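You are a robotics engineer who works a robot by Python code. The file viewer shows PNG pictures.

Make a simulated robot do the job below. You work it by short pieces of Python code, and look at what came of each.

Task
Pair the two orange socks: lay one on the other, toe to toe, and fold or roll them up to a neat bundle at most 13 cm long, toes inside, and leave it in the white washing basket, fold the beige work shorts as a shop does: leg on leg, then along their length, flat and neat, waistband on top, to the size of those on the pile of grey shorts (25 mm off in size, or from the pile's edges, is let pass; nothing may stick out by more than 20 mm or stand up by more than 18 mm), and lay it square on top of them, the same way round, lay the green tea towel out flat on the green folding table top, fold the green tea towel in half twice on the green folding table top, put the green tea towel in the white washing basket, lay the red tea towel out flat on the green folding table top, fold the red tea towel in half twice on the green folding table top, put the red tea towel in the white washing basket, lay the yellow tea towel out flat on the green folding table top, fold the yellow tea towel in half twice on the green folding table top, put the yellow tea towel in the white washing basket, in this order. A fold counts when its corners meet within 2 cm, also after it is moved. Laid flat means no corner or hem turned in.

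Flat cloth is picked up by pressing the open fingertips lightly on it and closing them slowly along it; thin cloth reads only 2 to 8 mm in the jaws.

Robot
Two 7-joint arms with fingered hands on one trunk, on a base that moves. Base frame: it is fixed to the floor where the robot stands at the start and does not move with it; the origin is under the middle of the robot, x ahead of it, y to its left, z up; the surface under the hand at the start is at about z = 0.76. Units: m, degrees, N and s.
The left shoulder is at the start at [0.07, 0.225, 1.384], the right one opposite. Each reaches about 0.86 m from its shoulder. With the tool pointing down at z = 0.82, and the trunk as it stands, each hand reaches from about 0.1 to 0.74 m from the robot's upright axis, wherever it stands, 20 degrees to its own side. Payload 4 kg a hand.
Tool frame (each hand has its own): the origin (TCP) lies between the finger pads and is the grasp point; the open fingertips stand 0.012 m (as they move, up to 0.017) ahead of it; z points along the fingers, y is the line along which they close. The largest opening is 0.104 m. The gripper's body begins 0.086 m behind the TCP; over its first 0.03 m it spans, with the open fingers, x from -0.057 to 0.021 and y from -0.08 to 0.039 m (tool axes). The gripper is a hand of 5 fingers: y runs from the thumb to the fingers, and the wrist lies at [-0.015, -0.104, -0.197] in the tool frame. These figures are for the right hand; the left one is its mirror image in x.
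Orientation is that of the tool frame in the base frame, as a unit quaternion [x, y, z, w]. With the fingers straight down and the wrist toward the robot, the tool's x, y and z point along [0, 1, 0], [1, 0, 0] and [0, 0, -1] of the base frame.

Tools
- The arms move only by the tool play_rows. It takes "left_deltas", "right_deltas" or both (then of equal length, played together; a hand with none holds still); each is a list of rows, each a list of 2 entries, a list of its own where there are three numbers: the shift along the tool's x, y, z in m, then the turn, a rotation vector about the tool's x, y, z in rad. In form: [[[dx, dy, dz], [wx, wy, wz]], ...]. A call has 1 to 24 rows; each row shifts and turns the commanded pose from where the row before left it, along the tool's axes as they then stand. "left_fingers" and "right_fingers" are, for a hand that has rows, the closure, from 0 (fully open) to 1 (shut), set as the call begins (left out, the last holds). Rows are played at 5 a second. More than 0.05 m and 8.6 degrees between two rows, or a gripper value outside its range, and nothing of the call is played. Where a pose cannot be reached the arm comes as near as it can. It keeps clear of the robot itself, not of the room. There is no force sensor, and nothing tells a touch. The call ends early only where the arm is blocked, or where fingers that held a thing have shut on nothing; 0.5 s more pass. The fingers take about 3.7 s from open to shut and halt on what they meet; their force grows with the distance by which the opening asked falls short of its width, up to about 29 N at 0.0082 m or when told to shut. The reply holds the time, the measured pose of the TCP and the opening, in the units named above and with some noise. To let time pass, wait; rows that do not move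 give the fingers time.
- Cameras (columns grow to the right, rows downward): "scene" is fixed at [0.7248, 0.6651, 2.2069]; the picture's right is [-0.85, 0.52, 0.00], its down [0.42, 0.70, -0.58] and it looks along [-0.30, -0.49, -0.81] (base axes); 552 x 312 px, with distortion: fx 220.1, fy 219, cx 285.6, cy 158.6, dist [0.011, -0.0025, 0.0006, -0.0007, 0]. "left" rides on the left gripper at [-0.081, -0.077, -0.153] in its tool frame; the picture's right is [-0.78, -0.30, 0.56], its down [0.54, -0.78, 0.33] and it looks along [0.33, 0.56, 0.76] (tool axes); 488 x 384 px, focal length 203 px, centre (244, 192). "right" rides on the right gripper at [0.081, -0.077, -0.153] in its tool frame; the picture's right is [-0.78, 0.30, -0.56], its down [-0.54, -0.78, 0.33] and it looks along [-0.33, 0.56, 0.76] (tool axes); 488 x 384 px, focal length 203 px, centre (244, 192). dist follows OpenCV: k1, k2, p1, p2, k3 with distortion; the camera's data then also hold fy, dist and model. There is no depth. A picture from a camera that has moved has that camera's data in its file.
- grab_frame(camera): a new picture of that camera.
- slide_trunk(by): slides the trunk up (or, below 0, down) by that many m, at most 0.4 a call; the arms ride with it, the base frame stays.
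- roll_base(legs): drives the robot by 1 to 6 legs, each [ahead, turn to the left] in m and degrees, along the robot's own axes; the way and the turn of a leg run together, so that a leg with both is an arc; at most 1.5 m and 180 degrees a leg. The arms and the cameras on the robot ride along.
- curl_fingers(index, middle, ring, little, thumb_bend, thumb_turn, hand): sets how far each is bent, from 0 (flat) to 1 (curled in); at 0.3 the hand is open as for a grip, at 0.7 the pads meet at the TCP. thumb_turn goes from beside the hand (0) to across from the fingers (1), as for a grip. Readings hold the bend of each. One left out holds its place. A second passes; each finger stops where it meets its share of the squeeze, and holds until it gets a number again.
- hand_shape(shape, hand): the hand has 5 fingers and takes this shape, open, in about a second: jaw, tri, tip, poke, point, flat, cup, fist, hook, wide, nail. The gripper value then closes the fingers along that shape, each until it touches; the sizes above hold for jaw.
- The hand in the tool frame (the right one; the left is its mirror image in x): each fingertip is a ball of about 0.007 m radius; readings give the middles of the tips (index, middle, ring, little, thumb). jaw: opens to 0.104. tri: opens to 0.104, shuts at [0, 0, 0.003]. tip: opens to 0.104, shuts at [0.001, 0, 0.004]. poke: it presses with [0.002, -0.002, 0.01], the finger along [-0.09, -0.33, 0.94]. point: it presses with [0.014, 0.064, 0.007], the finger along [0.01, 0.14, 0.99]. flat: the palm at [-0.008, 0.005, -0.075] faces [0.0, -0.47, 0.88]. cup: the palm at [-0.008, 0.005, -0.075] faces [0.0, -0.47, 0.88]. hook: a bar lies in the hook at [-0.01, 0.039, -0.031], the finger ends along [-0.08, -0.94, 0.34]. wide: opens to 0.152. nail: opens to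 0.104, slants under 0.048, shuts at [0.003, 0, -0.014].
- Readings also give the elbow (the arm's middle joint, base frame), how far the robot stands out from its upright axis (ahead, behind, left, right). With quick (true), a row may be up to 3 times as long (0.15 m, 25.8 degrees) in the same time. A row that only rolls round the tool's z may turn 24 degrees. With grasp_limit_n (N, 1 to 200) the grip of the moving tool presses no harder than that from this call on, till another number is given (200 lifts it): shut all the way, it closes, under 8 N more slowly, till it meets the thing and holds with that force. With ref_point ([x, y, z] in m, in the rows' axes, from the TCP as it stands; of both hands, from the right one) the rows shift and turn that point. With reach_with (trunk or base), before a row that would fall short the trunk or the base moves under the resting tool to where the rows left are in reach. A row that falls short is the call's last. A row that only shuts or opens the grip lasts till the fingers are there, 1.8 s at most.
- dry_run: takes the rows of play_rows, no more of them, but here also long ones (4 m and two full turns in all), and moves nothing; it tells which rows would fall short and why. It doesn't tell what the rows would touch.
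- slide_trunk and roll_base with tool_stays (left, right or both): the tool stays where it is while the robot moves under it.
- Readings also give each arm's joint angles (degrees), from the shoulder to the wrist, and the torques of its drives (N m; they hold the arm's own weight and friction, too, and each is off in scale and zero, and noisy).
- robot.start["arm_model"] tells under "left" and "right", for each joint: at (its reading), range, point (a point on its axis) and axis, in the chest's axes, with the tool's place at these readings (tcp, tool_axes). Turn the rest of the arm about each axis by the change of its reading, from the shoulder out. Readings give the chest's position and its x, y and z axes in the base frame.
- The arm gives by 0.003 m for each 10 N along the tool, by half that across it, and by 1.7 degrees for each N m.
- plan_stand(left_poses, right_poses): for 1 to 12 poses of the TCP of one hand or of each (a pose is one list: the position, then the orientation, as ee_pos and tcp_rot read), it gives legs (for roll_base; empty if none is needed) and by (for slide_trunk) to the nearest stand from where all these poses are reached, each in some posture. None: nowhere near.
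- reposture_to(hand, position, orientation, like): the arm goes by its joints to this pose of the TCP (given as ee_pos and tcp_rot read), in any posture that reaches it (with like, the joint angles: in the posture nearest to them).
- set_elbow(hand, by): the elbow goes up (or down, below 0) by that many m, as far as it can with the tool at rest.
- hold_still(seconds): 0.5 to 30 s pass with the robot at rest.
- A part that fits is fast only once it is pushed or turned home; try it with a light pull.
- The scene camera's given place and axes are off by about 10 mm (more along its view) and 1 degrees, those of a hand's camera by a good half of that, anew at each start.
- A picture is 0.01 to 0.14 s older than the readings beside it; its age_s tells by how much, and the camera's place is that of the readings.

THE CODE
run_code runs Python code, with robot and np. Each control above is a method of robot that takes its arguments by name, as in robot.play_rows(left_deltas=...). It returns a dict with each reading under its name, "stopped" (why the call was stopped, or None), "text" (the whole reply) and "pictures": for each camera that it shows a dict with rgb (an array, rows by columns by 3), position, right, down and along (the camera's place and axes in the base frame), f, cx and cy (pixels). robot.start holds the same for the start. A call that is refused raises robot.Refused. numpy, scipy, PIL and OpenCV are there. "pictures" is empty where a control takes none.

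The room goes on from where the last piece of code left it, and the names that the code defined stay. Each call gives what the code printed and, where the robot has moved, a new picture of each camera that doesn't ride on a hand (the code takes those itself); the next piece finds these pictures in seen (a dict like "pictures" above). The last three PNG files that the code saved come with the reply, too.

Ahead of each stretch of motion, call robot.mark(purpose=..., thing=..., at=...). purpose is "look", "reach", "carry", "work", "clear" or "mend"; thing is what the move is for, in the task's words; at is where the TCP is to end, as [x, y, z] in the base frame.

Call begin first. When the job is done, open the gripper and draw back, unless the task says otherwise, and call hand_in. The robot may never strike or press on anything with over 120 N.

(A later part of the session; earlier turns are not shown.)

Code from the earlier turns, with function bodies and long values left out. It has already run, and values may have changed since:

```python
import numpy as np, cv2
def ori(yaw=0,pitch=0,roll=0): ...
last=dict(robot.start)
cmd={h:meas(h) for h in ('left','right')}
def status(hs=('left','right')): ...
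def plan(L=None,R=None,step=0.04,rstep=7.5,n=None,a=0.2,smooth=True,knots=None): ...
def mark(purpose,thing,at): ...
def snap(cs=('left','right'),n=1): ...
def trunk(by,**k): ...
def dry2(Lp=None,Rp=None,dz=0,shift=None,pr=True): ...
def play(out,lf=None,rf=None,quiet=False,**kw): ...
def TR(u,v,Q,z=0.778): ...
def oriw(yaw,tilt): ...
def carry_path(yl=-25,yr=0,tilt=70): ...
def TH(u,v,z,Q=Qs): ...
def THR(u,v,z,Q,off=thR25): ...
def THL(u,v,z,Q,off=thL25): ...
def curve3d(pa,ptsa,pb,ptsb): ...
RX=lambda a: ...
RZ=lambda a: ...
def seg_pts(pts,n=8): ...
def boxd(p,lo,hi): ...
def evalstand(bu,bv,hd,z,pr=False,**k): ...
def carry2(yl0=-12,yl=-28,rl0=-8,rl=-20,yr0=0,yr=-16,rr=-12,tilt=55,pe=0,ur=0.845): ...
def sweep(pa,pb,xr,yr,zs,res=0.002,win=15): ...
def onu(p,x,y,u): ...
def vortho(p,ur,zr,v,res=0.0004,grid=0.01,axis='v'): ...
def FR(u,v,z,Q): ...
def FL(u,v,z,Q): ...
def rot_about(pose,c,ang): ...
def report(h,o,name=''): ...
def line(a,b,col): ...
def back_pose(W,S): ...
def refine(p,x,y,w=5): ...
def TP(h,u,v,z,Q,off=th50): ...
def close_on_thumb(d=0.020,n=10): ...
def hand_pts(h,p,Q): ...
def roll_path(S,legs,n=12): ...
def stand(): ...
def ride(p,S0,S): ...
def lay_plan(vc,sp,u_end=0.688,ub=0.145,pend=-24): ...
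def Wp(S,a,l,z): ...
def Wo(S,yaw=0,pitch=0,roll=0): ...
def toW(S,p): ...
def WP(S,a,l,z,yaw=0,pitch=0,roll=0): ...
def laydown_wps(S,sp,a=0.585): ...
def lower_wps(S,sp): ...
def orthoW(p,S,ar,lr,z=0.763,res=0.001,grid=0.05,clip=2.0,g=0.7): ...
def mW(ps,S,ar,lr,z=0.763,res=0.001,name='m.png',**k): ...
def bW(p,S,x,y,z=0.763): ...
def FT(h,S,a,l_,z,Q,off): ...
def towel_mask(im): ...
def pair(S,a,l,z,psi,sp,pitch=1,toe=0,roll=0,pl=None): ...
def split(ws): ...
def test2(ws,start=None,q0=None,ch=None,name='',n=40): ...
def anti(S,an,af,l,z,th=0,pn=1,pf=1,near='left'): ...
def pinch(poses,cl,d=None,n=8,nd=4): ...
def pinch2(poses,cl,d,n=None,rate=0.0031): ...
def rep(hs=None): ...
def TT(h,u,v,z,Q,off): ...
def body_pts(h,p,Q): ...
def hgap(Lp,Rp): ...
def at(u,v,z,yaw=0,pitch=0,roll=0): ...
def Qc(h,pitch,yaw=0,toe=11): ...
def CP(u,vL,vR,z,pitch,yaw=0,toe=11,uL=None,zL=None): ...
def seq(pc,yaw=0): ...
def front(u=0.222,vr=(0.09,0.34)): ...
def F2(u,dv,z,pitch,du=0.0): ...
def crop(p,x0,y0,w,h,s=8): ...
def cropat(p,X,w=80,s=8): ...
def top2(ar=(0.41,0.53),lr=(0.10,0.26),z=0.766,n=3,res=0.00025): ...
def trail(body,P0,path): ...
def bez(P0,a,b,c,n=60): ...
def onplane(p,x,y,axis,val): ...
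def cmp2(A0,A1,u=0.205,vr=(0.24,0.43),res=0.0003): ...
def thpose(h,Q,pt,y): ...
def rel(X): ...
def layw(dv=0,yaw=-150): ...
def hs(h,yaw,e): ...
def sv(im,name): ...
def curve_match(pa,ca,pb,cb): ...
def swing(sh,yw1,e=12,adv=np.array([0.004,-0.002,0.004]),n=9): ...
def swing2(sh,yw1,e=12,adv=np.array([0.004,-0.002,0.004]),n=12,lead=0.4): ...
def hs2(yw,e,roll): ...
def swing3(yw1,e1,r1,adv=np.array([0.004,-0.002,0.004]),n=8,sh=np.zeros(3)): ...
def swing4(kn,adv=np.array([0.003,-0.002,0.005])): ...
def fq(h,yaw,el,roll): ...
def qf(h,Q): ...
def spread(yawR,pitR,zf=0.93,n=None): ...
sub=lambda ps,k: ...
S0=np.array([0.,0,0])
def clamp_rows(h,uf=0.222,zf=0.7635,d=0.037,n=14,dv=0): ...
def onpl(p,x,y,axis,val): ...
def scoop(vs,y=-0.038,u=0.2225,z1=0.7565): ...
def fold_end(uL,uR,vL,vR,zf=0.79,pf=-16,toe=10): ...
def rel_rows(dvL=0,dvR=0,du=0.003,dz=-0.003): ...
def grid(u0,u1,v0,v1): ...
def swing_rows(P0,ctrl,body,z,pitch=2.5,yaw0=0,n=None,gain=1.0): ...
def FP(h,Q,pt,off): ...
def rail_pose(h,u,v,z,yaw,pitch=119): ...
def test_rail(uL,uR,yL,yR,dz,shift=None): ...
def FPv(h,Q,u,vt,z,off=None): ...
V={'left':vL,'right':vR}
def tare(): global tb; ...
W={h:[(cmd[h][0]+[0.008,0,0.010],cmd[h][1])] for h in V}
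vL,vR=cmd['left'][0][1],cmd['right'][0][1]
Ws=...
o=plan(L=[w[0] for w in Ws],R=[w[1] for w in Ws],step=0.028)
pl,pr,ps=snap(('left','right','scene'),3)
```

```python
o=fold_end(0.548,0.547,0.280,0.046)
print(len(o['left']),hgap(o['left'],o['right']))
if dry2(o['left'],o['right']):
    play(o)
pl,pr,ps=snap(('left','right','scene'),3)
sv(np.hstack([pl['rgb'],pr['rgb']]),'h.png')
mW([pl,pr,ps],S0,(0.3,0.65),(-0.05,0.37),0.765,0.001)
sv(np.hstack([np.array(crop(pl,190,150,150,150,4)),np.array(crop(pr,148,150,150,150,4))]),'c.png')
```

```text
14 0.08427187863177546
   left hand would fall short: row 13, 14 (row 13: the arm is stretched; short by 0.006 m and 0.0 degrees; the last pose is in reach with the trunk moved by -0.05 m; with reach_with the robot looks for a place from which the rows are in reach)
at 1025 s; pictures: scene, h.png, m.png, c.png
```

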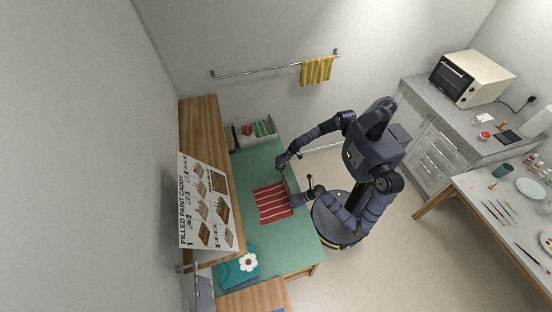

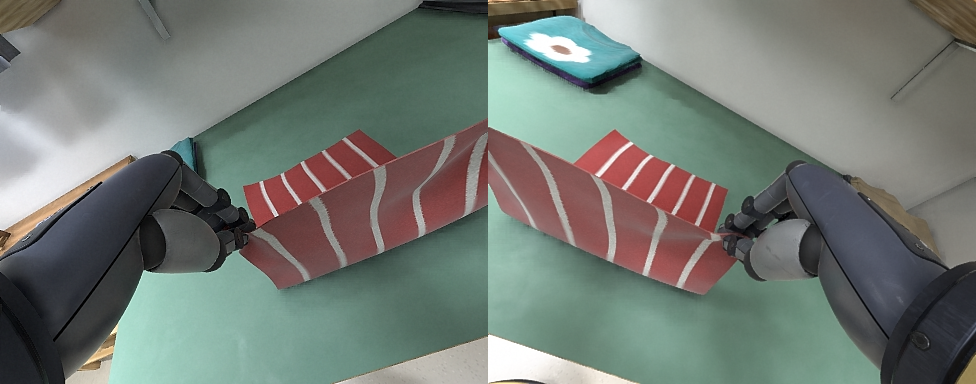

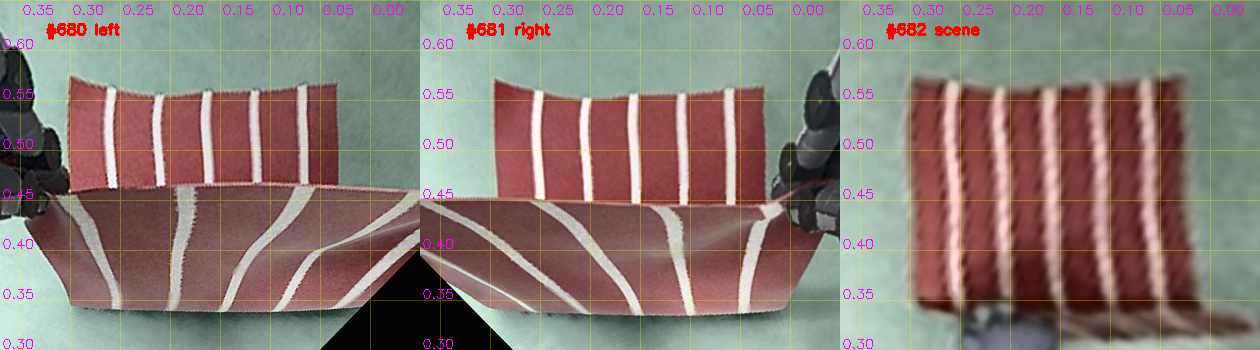

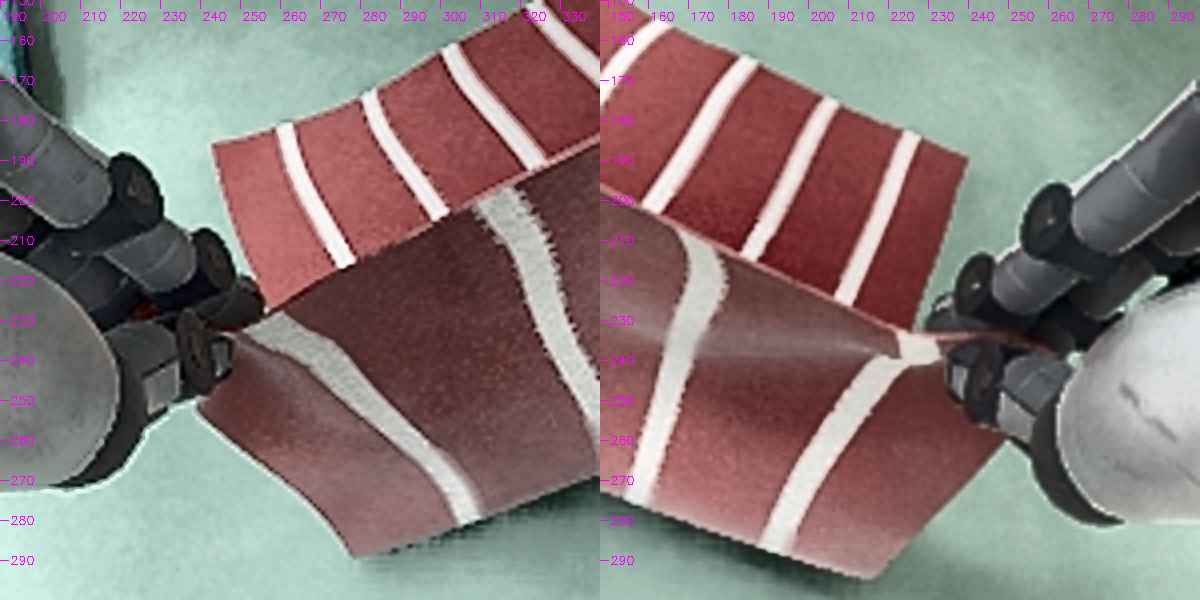

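```python
for pf in (-12,-9):
    o=fold_end(0.548,0.547,0.280,0.046,pf=pf)
    for h in o: 
        p,Q=o[h][-1]; o[h]+= [(p+[0.016,0,0.015],Q),(p+[0.028,0,0.06],Q)]
    print(pf); dry2(o['left'],o['right'])
o=fold_end(0.548,0.547,0.280,0.046)
for h in o: 
    p,Q=o[h][-1]; o[h]+= [(p+[0.016,0,0.015],Q),(p+[0.028,0,0.06],Q)]
for dz in (-0.02,-0.03,-0.04):
    print(dz); dry2(o['left'],o['right'],dz=dz)
```

```text
-12
   left hand would fall short: row 15 (row 15: joint 4 at its end (1 is at the shoulder); short by 0.008 m and 0.0 degrees; another posture of the arm reaches the last pose; with reach_with the robot looks for a place from which the rows are in reach)
-9
   every row is in reach
-0.02
   left hand would fall short: row 15 (row 15: joint 4 at its end (1 is at the shoulder); short by 0.017 m and 0.0 degrees; the last pose is in reach with the trunk moved by -0.05 m; with reach_with the robot looks for a place from which the rows are in reach)
-0.03
   left hand would fall short: row 15 (row 15: the arm is stretched; short by 0.007 m and 0.0 degrees; another posture of the arm reaches the last pose; with reach_with the robot looks for a place from which the rows are in reach)
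-0.04
   every row is in reach
at 1025 s; pictures: scene
```

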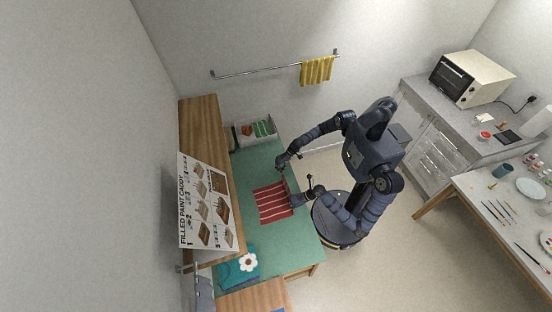

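```python
trunk(-0.042,tool_stays='both')
o=fold_end(0.548,0.547,0.280,0.046)
if dry2(o['left'],o['right']):
    play(o)
pl,pr,ps=snap(('left','right','scene'),3)
sv(np.hstack([pl['rgb'],pr['rgb']]),'h.png')
mW([pl,pr,ps],S0,(0.3,0.65),(-0.05,0.37),0.765,0.001)
sv(np.hstack([np.array(crop(pl,190,150,150,150,4)),np.array(crop(pr,148,150,150,150,4))]),'c.png')
```

```text
left T [0.3461 0.2766 0.9414] ypr [ -0.1   9.2 -13.1] err mm [ 1.1 -1.1 -0.6] gap 0.0 elbow [0.07  0.56  0.949] q [22.6, 17.3, -43.5, 124.0, 2.1, -87.4, 53.8]
right T [0.3459 0.041  0.9405] ypr [-0.1  8.9 13.1] err mm [ 0.9  0.7 -1.5] gap 0.0 elbow [-0.019 -0.175  0.979] q [6.2, 38.0, -13.4, 129.3, 27.4, -73.5, 38.5]
 t 1025.9 base [-0.0716, 0.2717, -14.7] chest [-0.1362  0.2499  1.238 ] stopped None
   every row is in reach
left T [0.5484 0.2798 0.7894] ypr [  0.2 -15.9  -9.9] err mm [ 0.4 -0.2 -0.6] gap 0.0 elbow [0.22  0.44  1.076] q [57.9, -3.3, -47.2, 28.1, 36.1, -56.4, 29.2]
right T [0.548  0.047  0.7886] ypr [  0.1 -15.9  10.2] err mm [ 1.   1.  -1.4] gap 0.0 elbow [ 0.194 -0.036  1.046] q [50.5, 12.3, -29.4, 39.9, 35.6, -62.6, 11.2]
 t 1029.2 base [-0.0716, 0.2717, -14.7] chest [-0.1364  0.2498  1.2389] stopped None
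at 1029 s; pictures: scene, h.png, m.png, c.png
```

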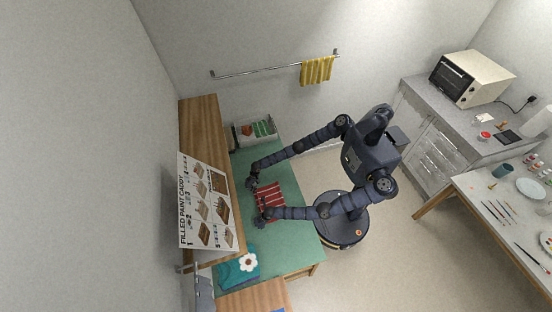

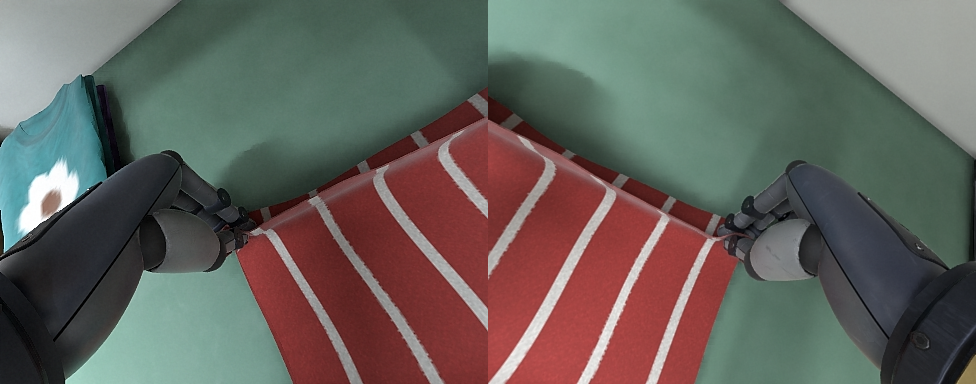

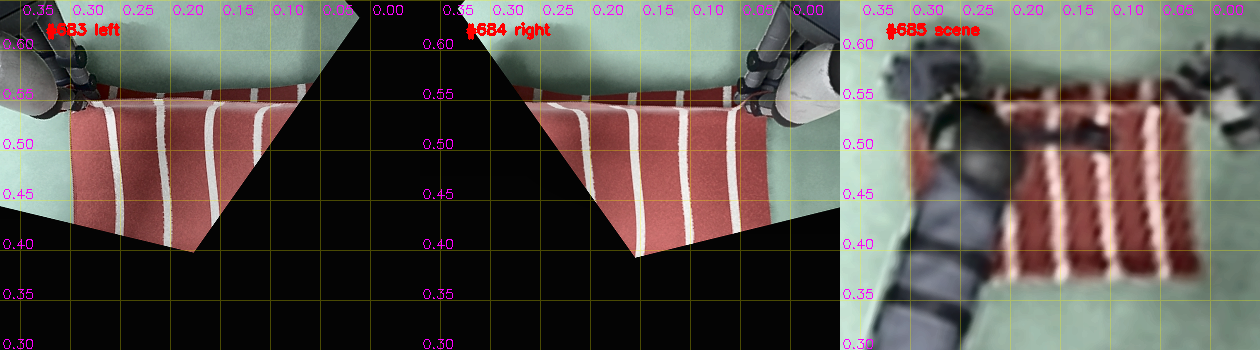

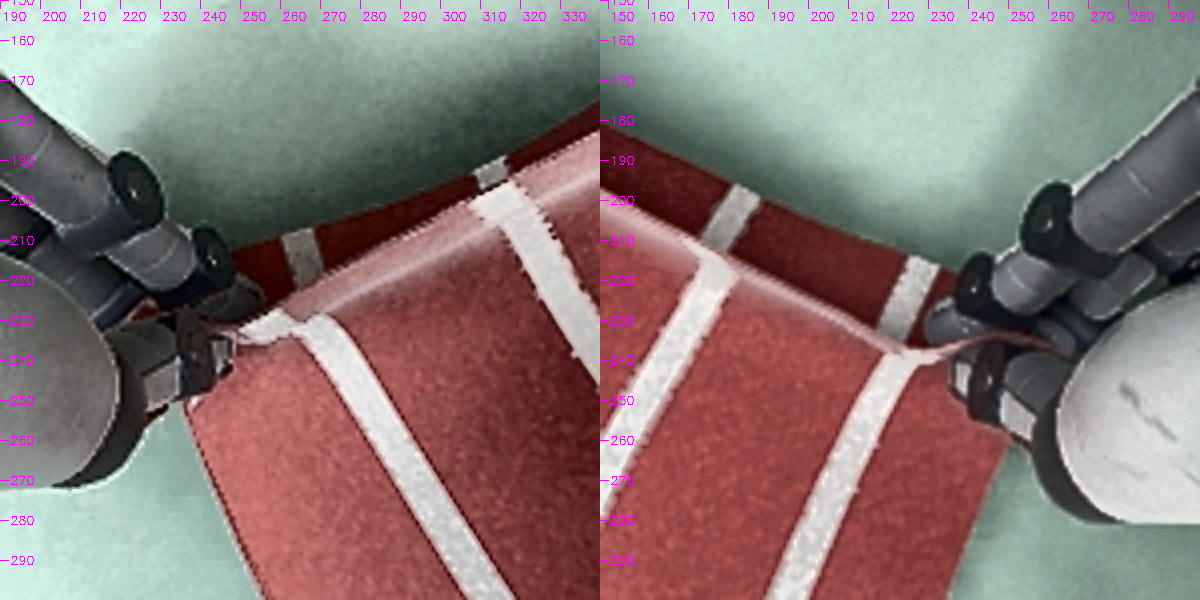

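```python
def release(cl=0.55,n=9,hs=('left','right')):
    W={h:[(cmd[h][0]+[du,0,dz],cmd[h][1]) for du,dz in ((0.002,0.005),(0.014,0.010),(0.012,0.045))] for h in hs}
    o={}
    for h in hs:
        p,Q=cmd[h]; k=np.array([[0,0],[0.002,0.005],[0.014,0.010],[0.012,0.045]]); tt=[0,3,6,9]
        o[h]=[(p+[np.interp(i,tt,k[:,0]),0,np.interp(i,tt,k[:,1])],Q) for i in range(1,10)]
    if dry2(o.get('left'),o.get('right')):
        play(o,lf=cl if 'left' in hs else None,rf=cl if 'right' in hs else None,quiet=True)
mark('clear','red tea towel',cmd['right'][0]+[0.012,0,0.045])
release()
status()
pl,pr,ps=snap(('left','right','scene'),3)
sv(np.hstack([pl['rgb'],pr['rgb']]),'h.png')
mW([pl,pr,ps],S0,(0.3,0.65),(-0.05,0.37),0.765,0.001)
sv(np.hstack([np.array(crop(pl,190,150,150,150,4)),np.array(crop(pr,148,150,150,150,4))]),'c.png')
```

```text
every row is in reach
left T [0.5613 0.2808 0.8337] ypr [  0.1 -15.7  -9.9] err mm [ 1.3  0.8 -1.3] gap 0.0476 elbow [0.236 0.459 1.105] q [64.6, 0.5, -63.3, 31.9, 51.3, -58.6, 34.0]
right T [0.5597 0.0461 0.8338] ypr [ -0.1 -15.9  10. ] err mm [ 0.7  0.1 -1.2] gap 0.0464 elbow [ 0.203 -0.041  1.06 ] q [53.6, 13.1, -29.1, 43.0, 35.6, -68.4, 12.7]
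 t 1031.4 base [-0.0716, 0.2717, -14.7] chest [-0.1362  0.25    1.2382] stopped None
at 1031 s; pictures: scene, h.png, m.png, c.png
```

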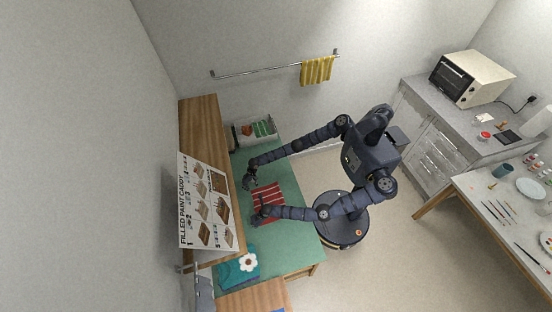

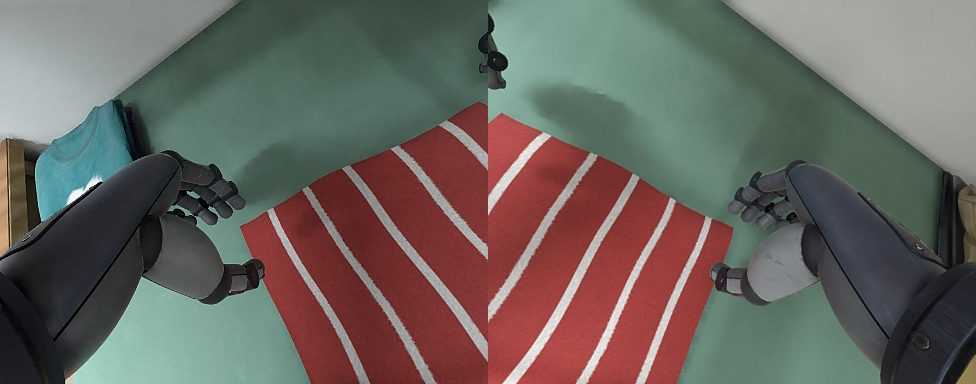

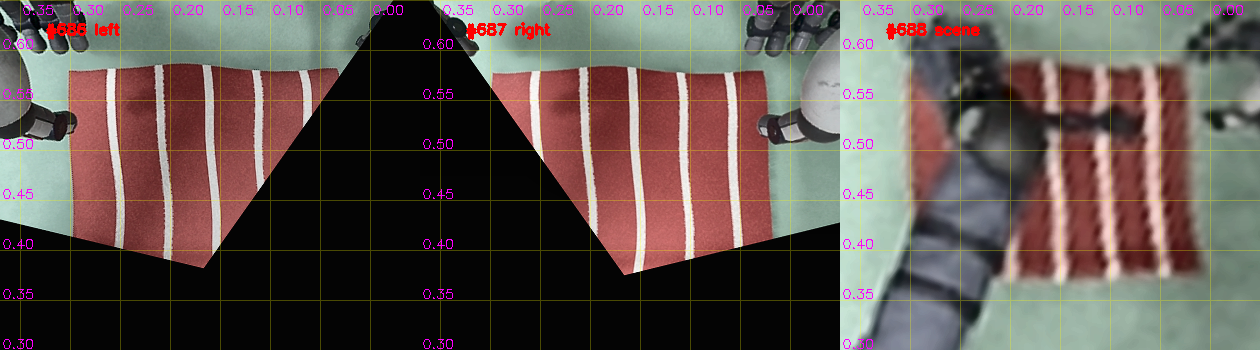

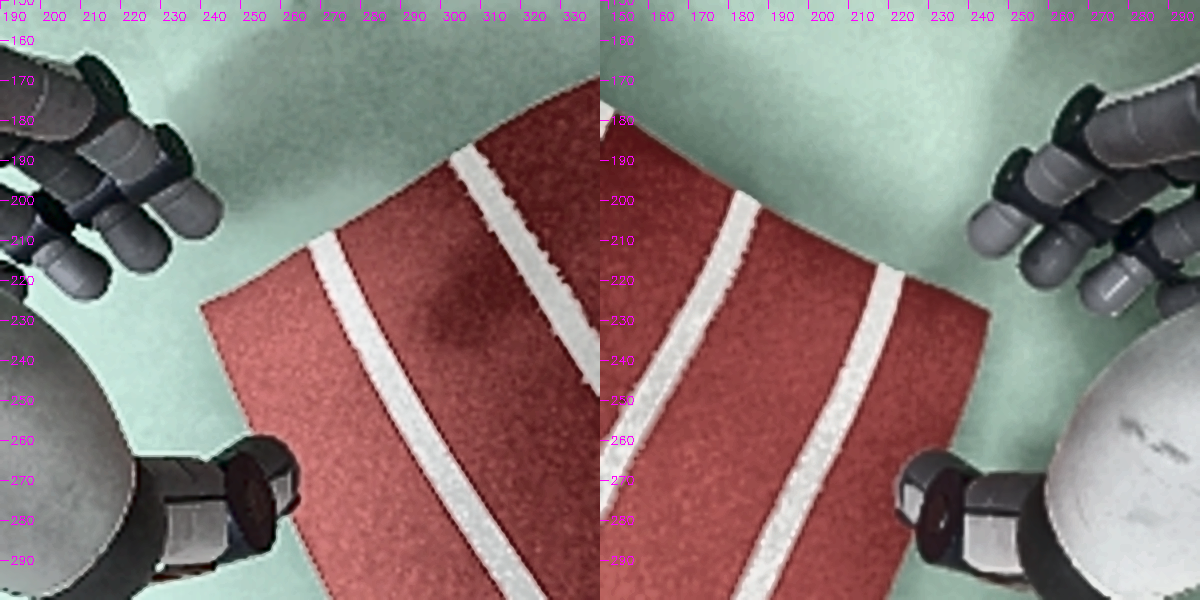

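```python
W,th=swing_rows(np.array([0.387,0.002]),((0.295,-0.022),(0.222,0.09),(0.253,0.262)),grid(0.352,0.56,-0.048,0.23),0.7785,yaw0=-8,gain=1)
print('green model turn',th)
for c in (((0.305,0.039),(0.222,0.151),(0.253,0.323)),((0.305,0.039),(0.222,0.145),(0.253,0.313)),((0.30,0.04),(0.222,0.145),(0.253,0.305))):
    W,th=swing_rows(np.array([0.409,0.063]),c,grid(0.374,0.58,0.015,0.298),0.7785,yaw0=-8,gain=1); print(th)
Lw=[(np.array([0.47,0.20,0.85]),ori(-4,-6)),(np.array([0.378,0.066,0.815]),ori(-8,2.5))]
Rw=[(np.array([0.46,-0.07,0.865]),Qc('right',0,0,10)),(np.array([0.32,-0.17,0.87]),Qc('right',20,0,10))]
o=plan(L=Lw,R=Rw)
print(hgap(o['left'],o['right']))
ok=dry2(o['left'],o['right'])
W,th=swing_rows(np.array([0.409,0.063]),((0.305,0.039),(0.222,0.145),(0.253,0.313)),grid(0.374,0.58,0.015,0.298),0.7785,yaw0=-8,gain=0.92)
dry2(o['left'][::2]+[(np.array([0.38,0.063,0.7705]),ori(-8,2.5)),(np.array([0.409,0.06,0.7715]),ori(-8,2.5))]+W,None)
```

```text
green model turn -88.30468382128795
-90.76593926940498
-88.63484128108053
-86.98108226674424
0.0850845837188986
   every row is in reach
   every row is in reach
at 1031 s; pictures: scene
```

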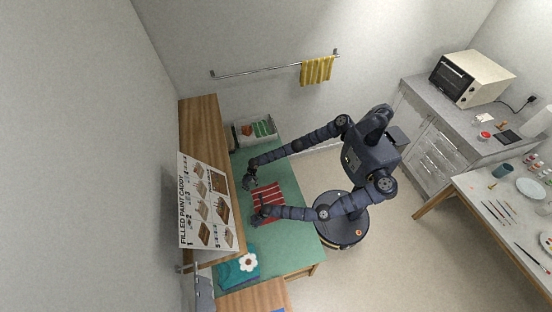

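```python
mark('reach','red tea towel',[0.38,0.063,0.7705])
play(o,lf=0.5,rf=0.36)
pl,pr,ps=snap(('left','right','scene'),3)
sv(np.hstack([pl['rgb'],pr['rgb']]),'h.png')
mW([pl,pr,ps],S0,(0.3,0.65),(-0.05,0.37),0.765,0.001)
```

```text
left T [0.3793 0.066  0.8145] ypr [-8.   2.4  0.1] err mm [ 1.3  0.  -0.5] gap 0.0518 elbow [0.196 0.396 1.052] q [54.6, -10.3, -88.6, 67.1, 16.0, -73.3, 79.2]
right T [ 0.3214 -0.1705  0.8693] ypr [-0.  19.8 10. ] err mm [ 1.4 -0.5 -0.7] gap 0.0672 elbow [-0.15  -0.237  1.054] q [-29.5, 51.7, 15.6, 110.0, 58.1, -27.4, 4.5]
 t 1034.1 base [-0.0716, 0.2717, -14.7] chest [-0.1362  0.2497  1.238 ] stopped None
at 1034 s; pictures: scene, h.png, m.png
```

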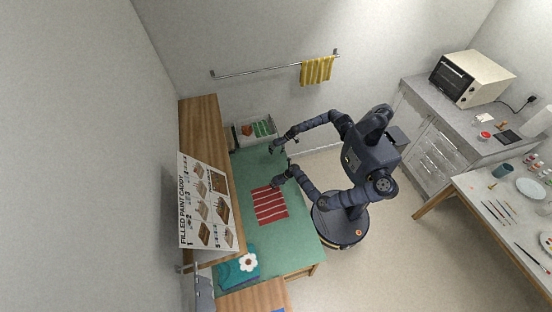

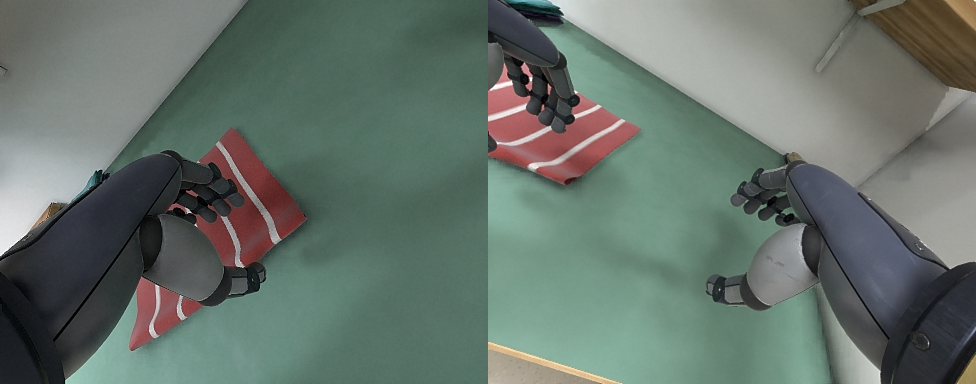

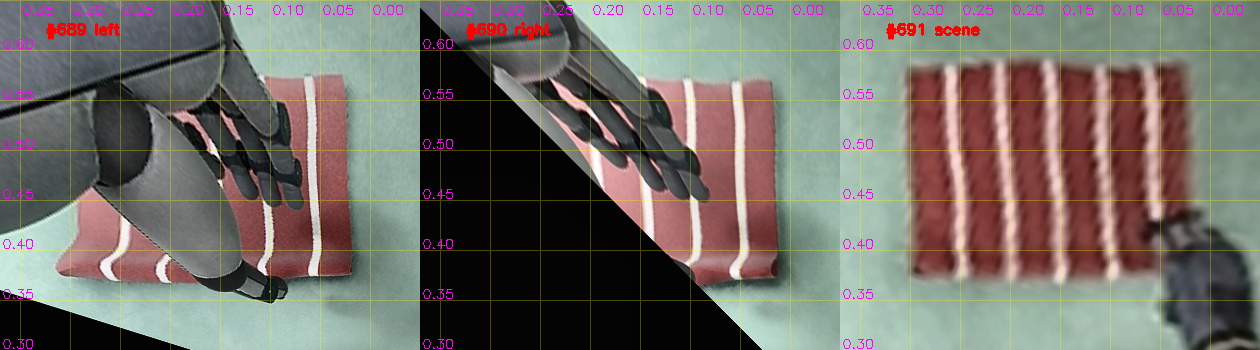

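```python
tare()
Qs=ori(-8,2.5)
play(plan(L=[(np.array([0.376,0.065,0.7705]),Qs)],n=5),quiet=True)
rep(['left'])
pinch2({'left':cmd['left']},{'left':1.0},{'left':0.029})
rep(['left']); print(last['left_finger_gap'],last['left_fingertips'])
pl,pr=snap(n=2)
sv(np.hstack([np.array(crop(pl,170,130,200,200,3)),np.array(crop(pr,0,60,200,200,3))]),'h.png')
```

```text
left F [ 0.9 -2.6 -7.4] dz mm 2.4 [[0.4087, 0.0543, 0.7706], [0.4114, 0.071, 0.77], [0.3438, 0.0692, 0.768]]
left F [ 3.  -2.9 -3.6] dz mm 0.2 [[0.4009, 0.0556, 0.7702], [0.4038, 0.0716, 0.7697], [0.388, 0.0631, 0.77]]
0.0052 [[-0.0054, -0.003, 0.0017], [0.0109, -0.0024, 0.0022], [0.0268, 0.0001, 0.0017], [0.042, 0.0007, -0.0121], [0.0003, -0.0169, 0.0013]]
at 1039 s; pictures: scene, h.png
```

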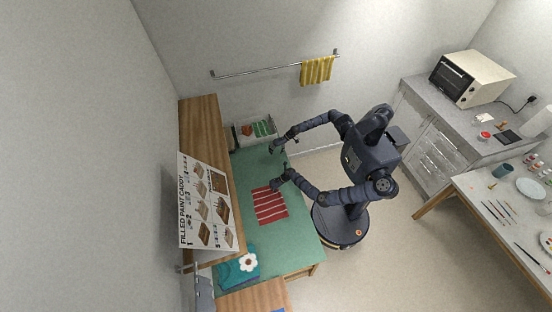

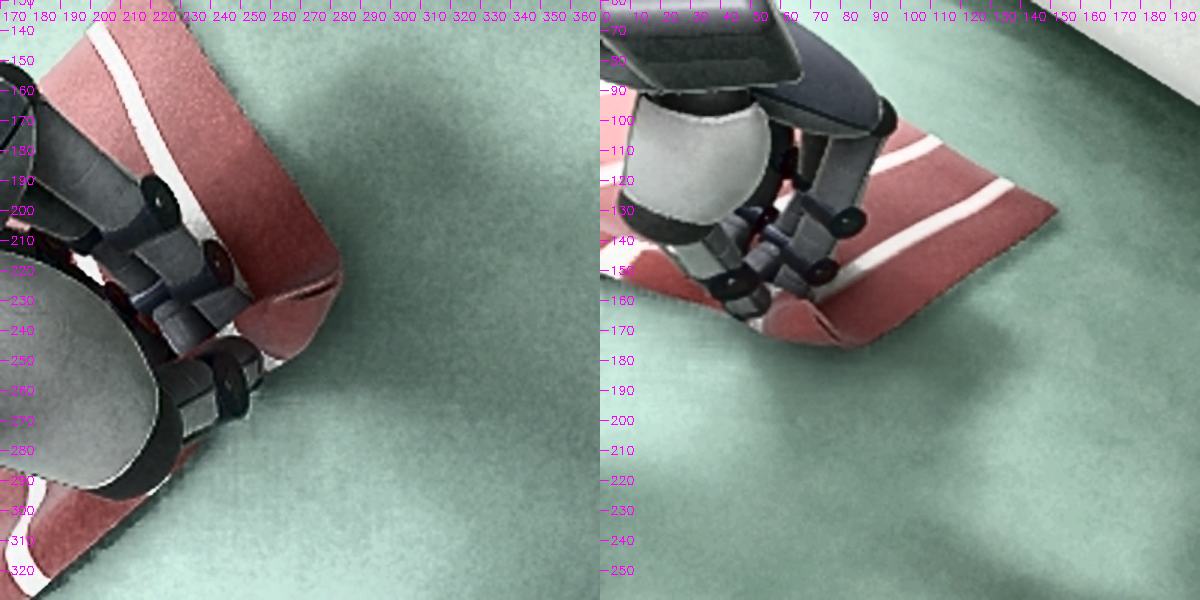

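```python
P0=cmd['left'][0][:2].copy(); print(P0)
W,th=swing_rows(P0,((0.302,0.038),(0.222,0.145),(0.253,0.313)),grid(0.372,0.58,0.015,0.298),0.7785,yaw0=-8,gain=0.93)
print(th)
W=[(np.array([P0[0]-0.003,P0[1],0.7785]),Qs)]+W
o=plan(L=W,step=0.022,rstep=5)
print(len(o['left']))
mark('work','red tea towel',W[-1][0])
if dry2(o['left'],None):
    play(o)
pl,pr,ps=snap(('left','right','scene'),3)
sv(np.hstack([pl['rgb'],pr['rgb']]),'h.png')
mW([pl,pr,ps],S0,(0.15,0.55),(0.05,0.42),0.765,0.001)
```

```text
[0.4047 0.061 ]
-81.23512301951159
21
   every row is in reach
left T [0.2545 0.3126 0.7781] ypr [-89.1   2.5  -0.3] err mm [ 1.5 -0.4 -0.4] gap 0.0 elbow [0.241 0.599 1.227] q [91.0, 24.2, -146.9, 102.7, 54.1, 4.5, 17.5]
 t 1043.2 base [-0.0716, 0.2717, -14.7] chest [-0.136   0.2492  1.2387] stopped None
at 1043 s; pictures: scene, h.png, m.png
```

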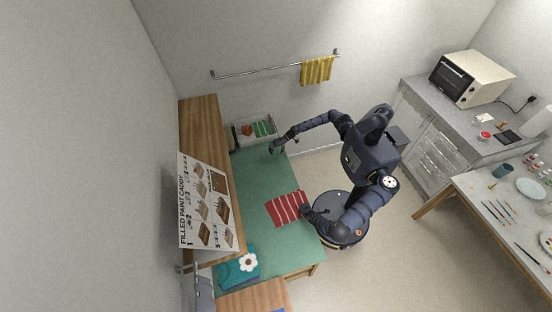

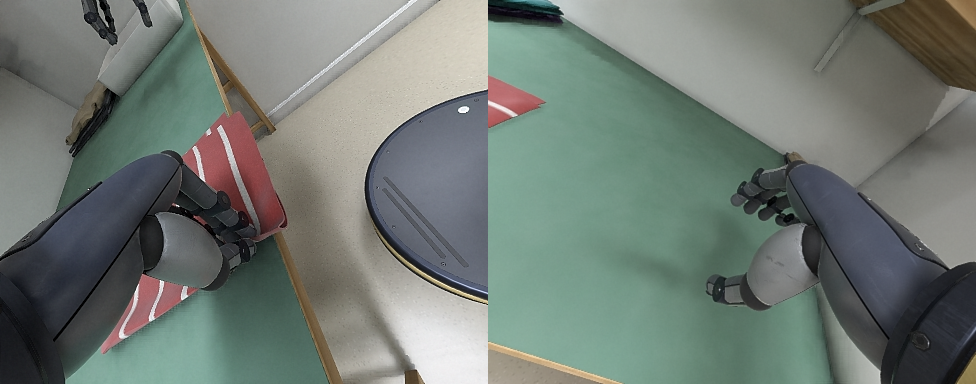

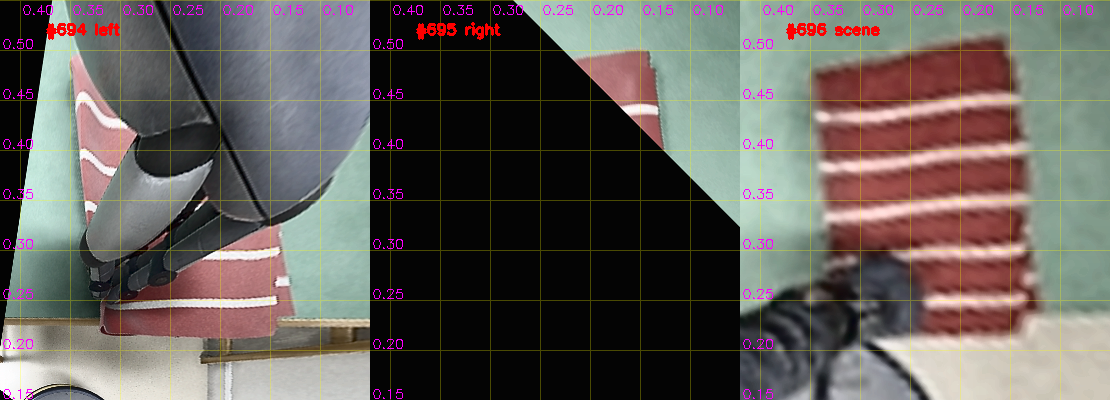

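```python
pl,pr,ps=snap(('left','right','scene'),6)
sv(np.hstack([np.array(crop(pl,170,95,150,150,4)),np.array(crop(pr,0,55,75,75,8))]),'c.png')
sv(np.array(crop(ps,255,175,70,70,10)),'s.png')
mW([pl,pr,ps],S0,(0.19,0.53),(0.10,0.37),0.765,0.0006)
```

```text
at 1043 s; pictures: c.png, s.png, m.png
```

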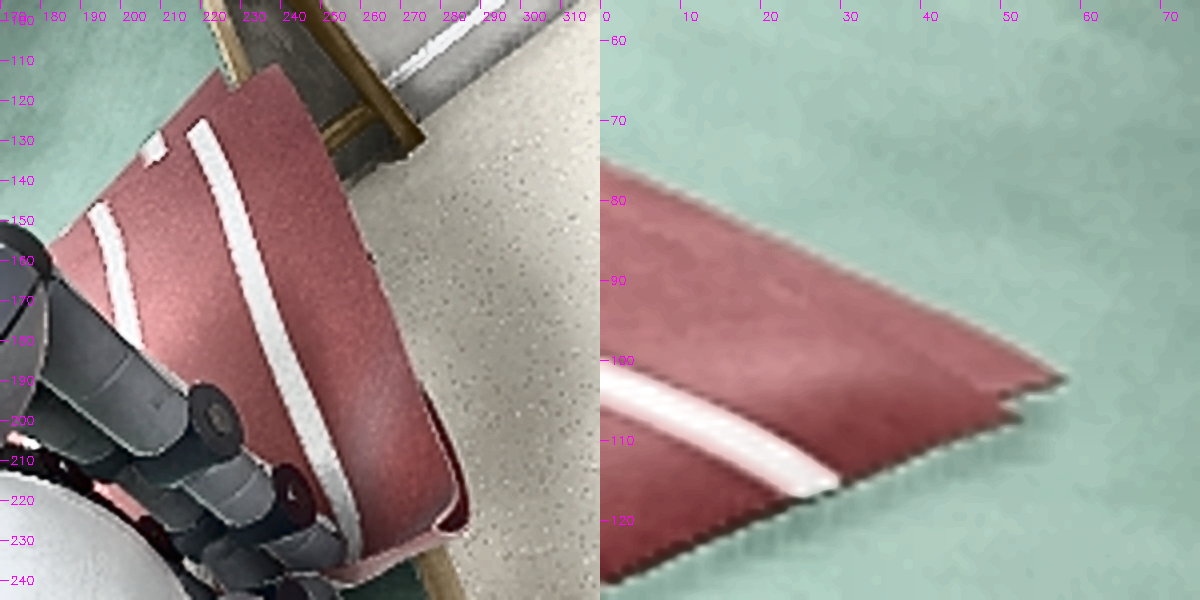

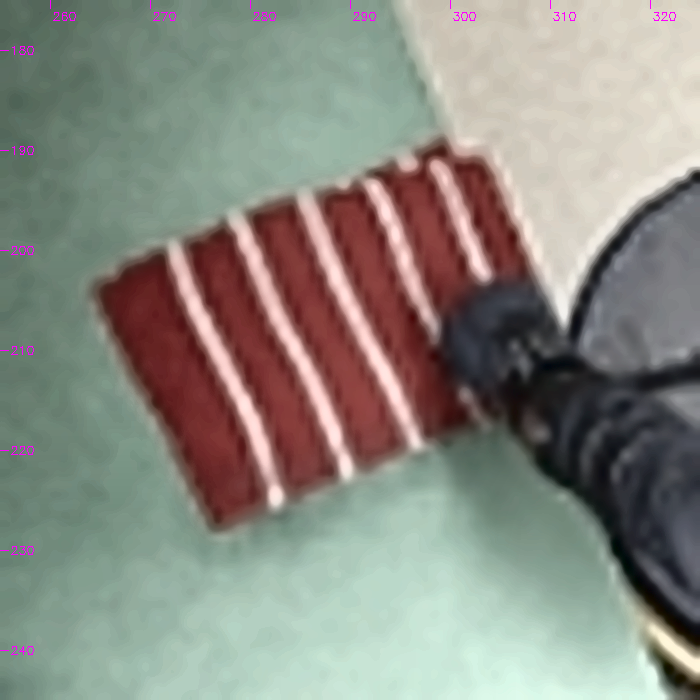

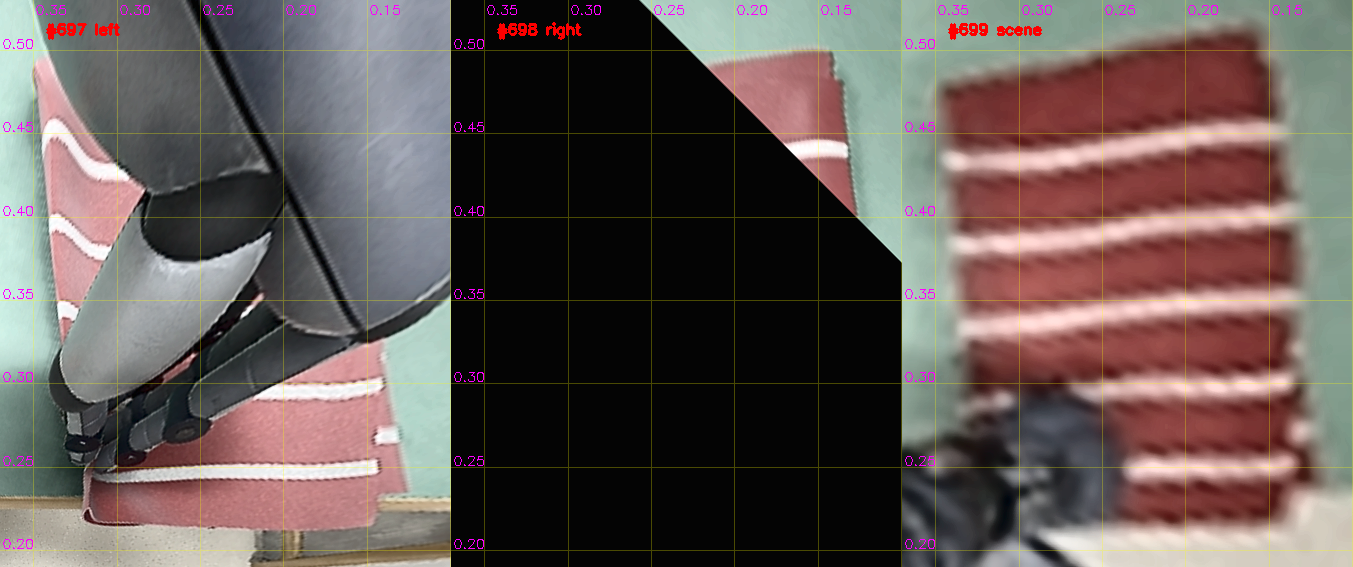

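```python
o=plan(L=[(np.array([0.2525,0.338,0.7765]),ori(-84,2.5))],n=5)
if dry2(o['left'],None): play(o)
pl,pr,ps=snap(('left','right','scene'),4)
sv(np.hstack([np.array(crop(pl,170,95,150,150,4)),np.array(crop(pr,0,55,75,75,8))]),'c.png')
mW([pl,pr,ps],S0,(0.17,0.53),(0.12,0.39),0.765,0.0006)
```

```text
every row is in reach
left T [0.2535 0.3376 0.7766] ypr [-84.    2.5  -0. ] err mm [ 1.  -0.4  0.1] gap 0.0 elbow [0.218 0.642 1.212] q [87.7, 32.7, -142.3, 105.2, 52.6, -0.4, 15.2]
 t 1044.5 base [-0.0716, 0.2717, -14.7] chest [-0.1363  0.2502  1.2387] stopped None
at 1045 s; pictures: scene, c.png, m.png
```

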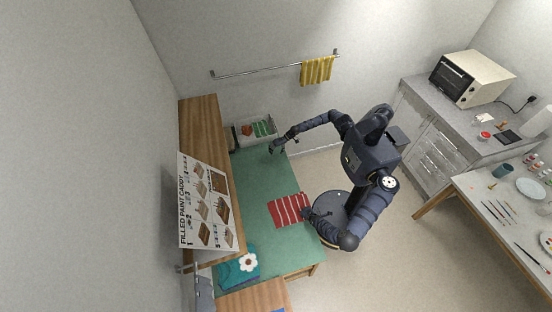

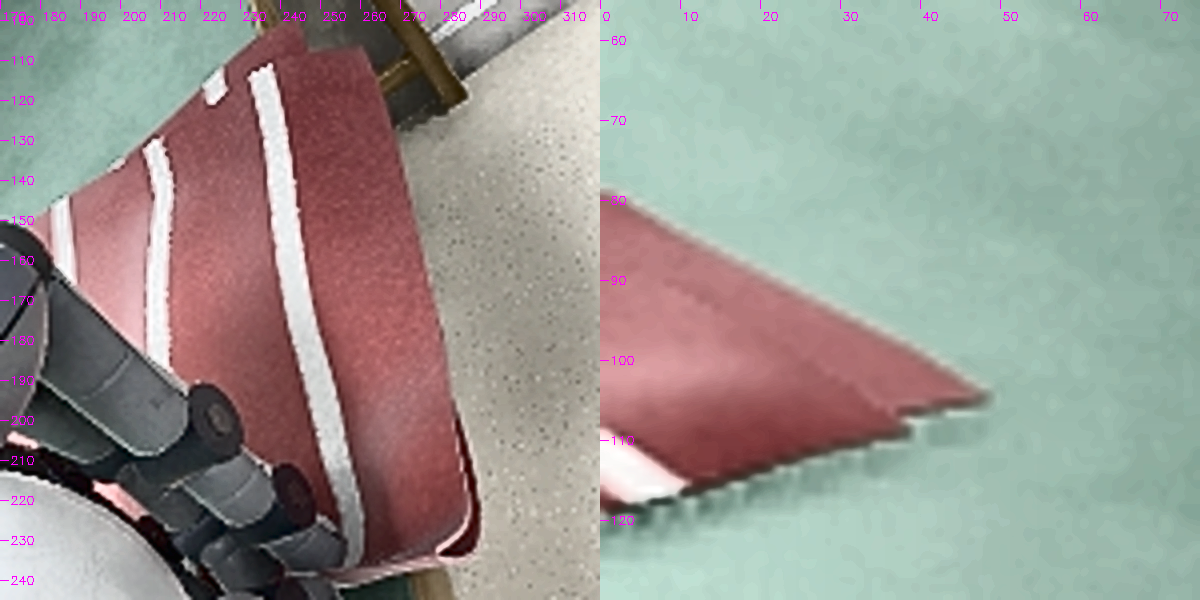

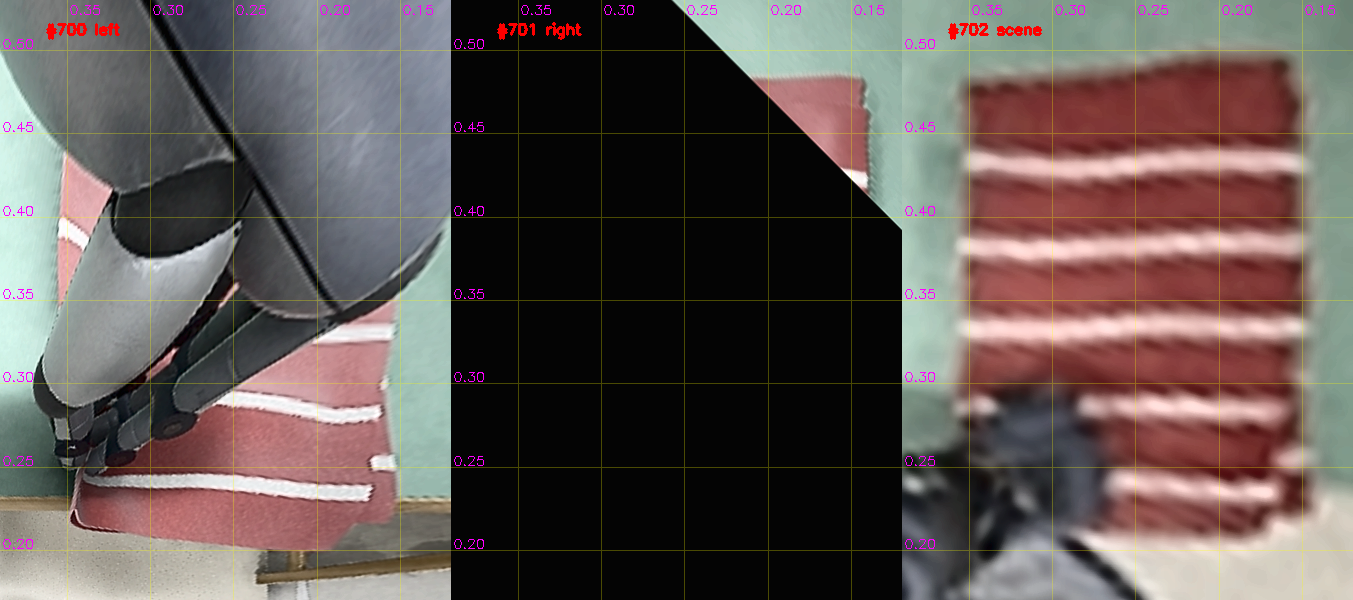

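```python
o=plan(L=[(np.array([0.2515,0.347,0.7735]),ori(-86,2.5))],n=3)
if dry2(o['left'],None):
    play(o,quiet=True)
    mark('clear','red tea towel',[0.25,0.365,0.80])
    pinch2({'left':cmd['left']},{'left':0.62},{'left':-0.018},n=7)
    play(plan(L=[(cmd['left'][0]+[0,0,0.035],cmd['left'][1])],n=3))
pl,pr,ps=snap(('left','right','scene'),4)
sv(np.hstack([pl['rgb'],pr['rgb']]),'h.png')
mW([pl,pr,ps],S0,(0.17,0.53),(0.12,0.39),0.765,0.0006)
```

```text
every row is in reach
left T [0.2508 0.3653 0.8076] ypr [-86.1   2.5   0.1] err mm [ 0.6  0.3 -0.1] gap 0.0384 elbow [0.207 0.663 1.246] q [95.1, 36.6, -146.6, 109.6, -10.0, 3.9, 76.4]
 t 1048.2 base [-0.0716, 0.2717, -14.7] chest [-0.1362  0.2499  1.2382] stopped None
at 1048 s; pictures: scene, h.png, m.png
```

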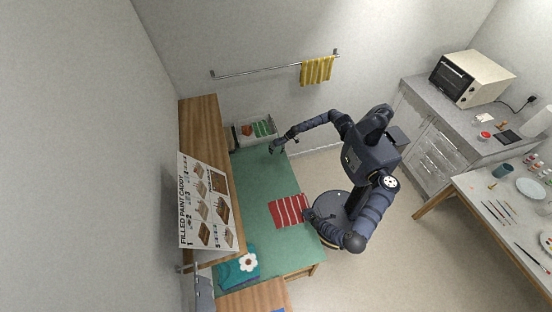

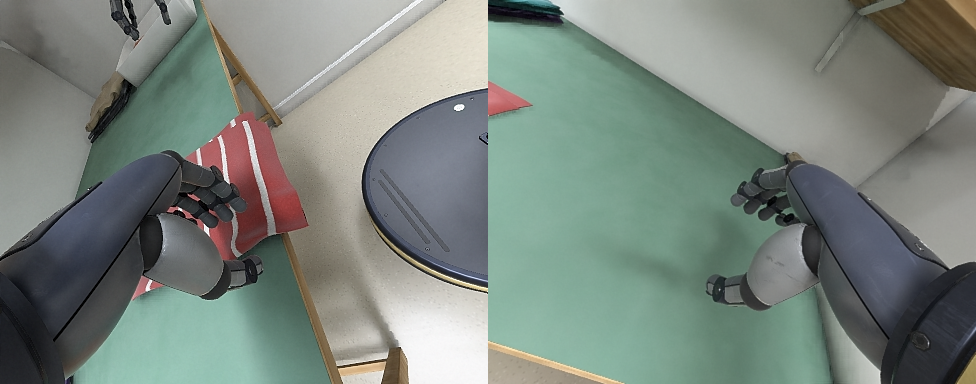

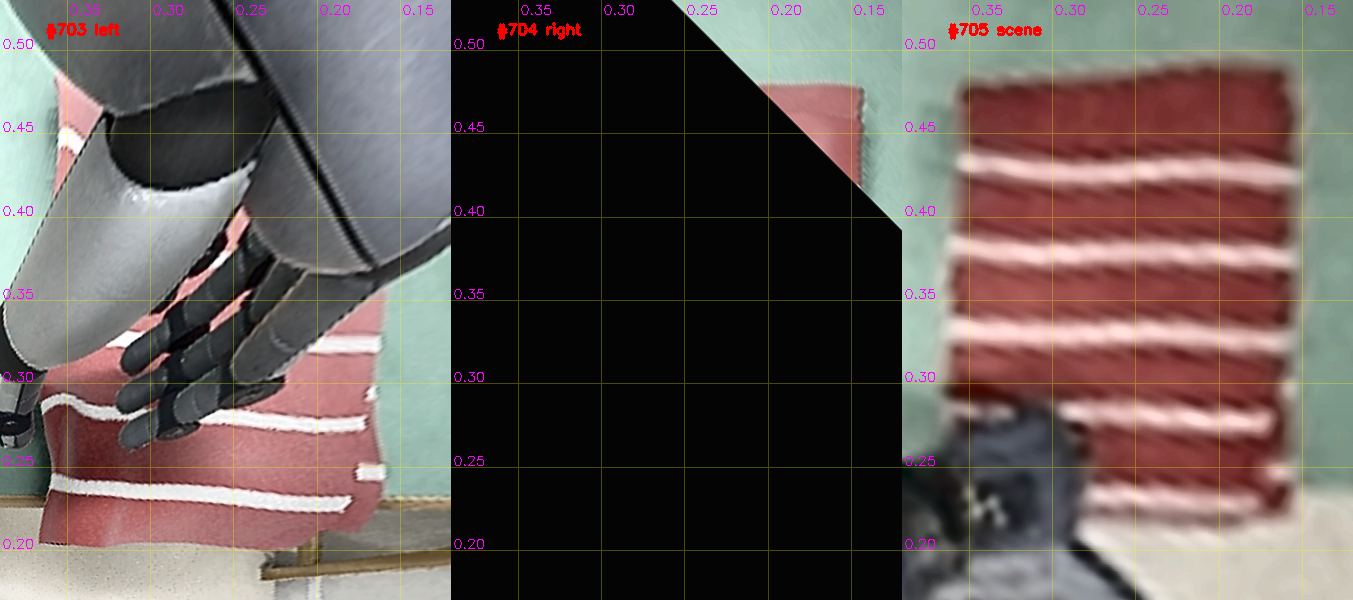

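```python
Qd=ori(6,-14)
offR=np.array(last['right_fingertips'][1]); print(offR)
pR=FP('right',Qd,[0.425,0.172,0.782],offR)
Lw=[(np.array([0.215,0.375,0.835]),ori(-48,28)),(np.array([0.18,0.355,0.80]),Qc('left',56,0,14))]
Rw=[(np.array([0.37,0.02,0.86]),ori(3,2)),(pR[0]+[0,-0.012,0.03],Qd),pR]
o=plan(L=Lw,R=Rw)
print(len(o['left']),hgap(o['left'],o['right']),pR[0])
mark('reach','red tea towel',pR[0])
if dry2(o['left'],o['right']): play(o,lf=0.36)
pl,pr,ps=snap(('left','right','scene'),3)
sv(np.hstack([pl['rgb'],pr['rgb']]),'h.png')
mW([pl,pr,ps],S0,(0.17,0.53),(0.12,0.39),0.765,0.0006)
```

```text
[-0.012   0.0406  0.0038]
16 0.19252585542966724 [0.3855 0.1799 0.7955]
   every row is in reach
left T [0.1807 0.3547 0.7996] ypr [ -0.1  55.9 -14.2] err mm [ 0.7 -0.3 -0.4] gap 0.066 elbow [-0.073  0.68   0.98 ] q [-2.4, 41.8, -81.1, 104.1, -98.8, -74.5, 127.9]
right T [0.3867 0.1803 0.7947] ypr [  6.1 -14.2  -0. ] err mm [ 1.3  0.4 -0.8] gap 0.0672 elbow [ 0.099 -0.035  0.959] q [28.0, 12.5, -41.2, 89.9, 14.8, -84.2, 34.2]
 t 1051.9 base [-0.0716, 0.2717, -14.7] chest [-0.1361  0.25    1.2386] stopped None
at 1052 s; pictures: scene, h.png, m.png
```

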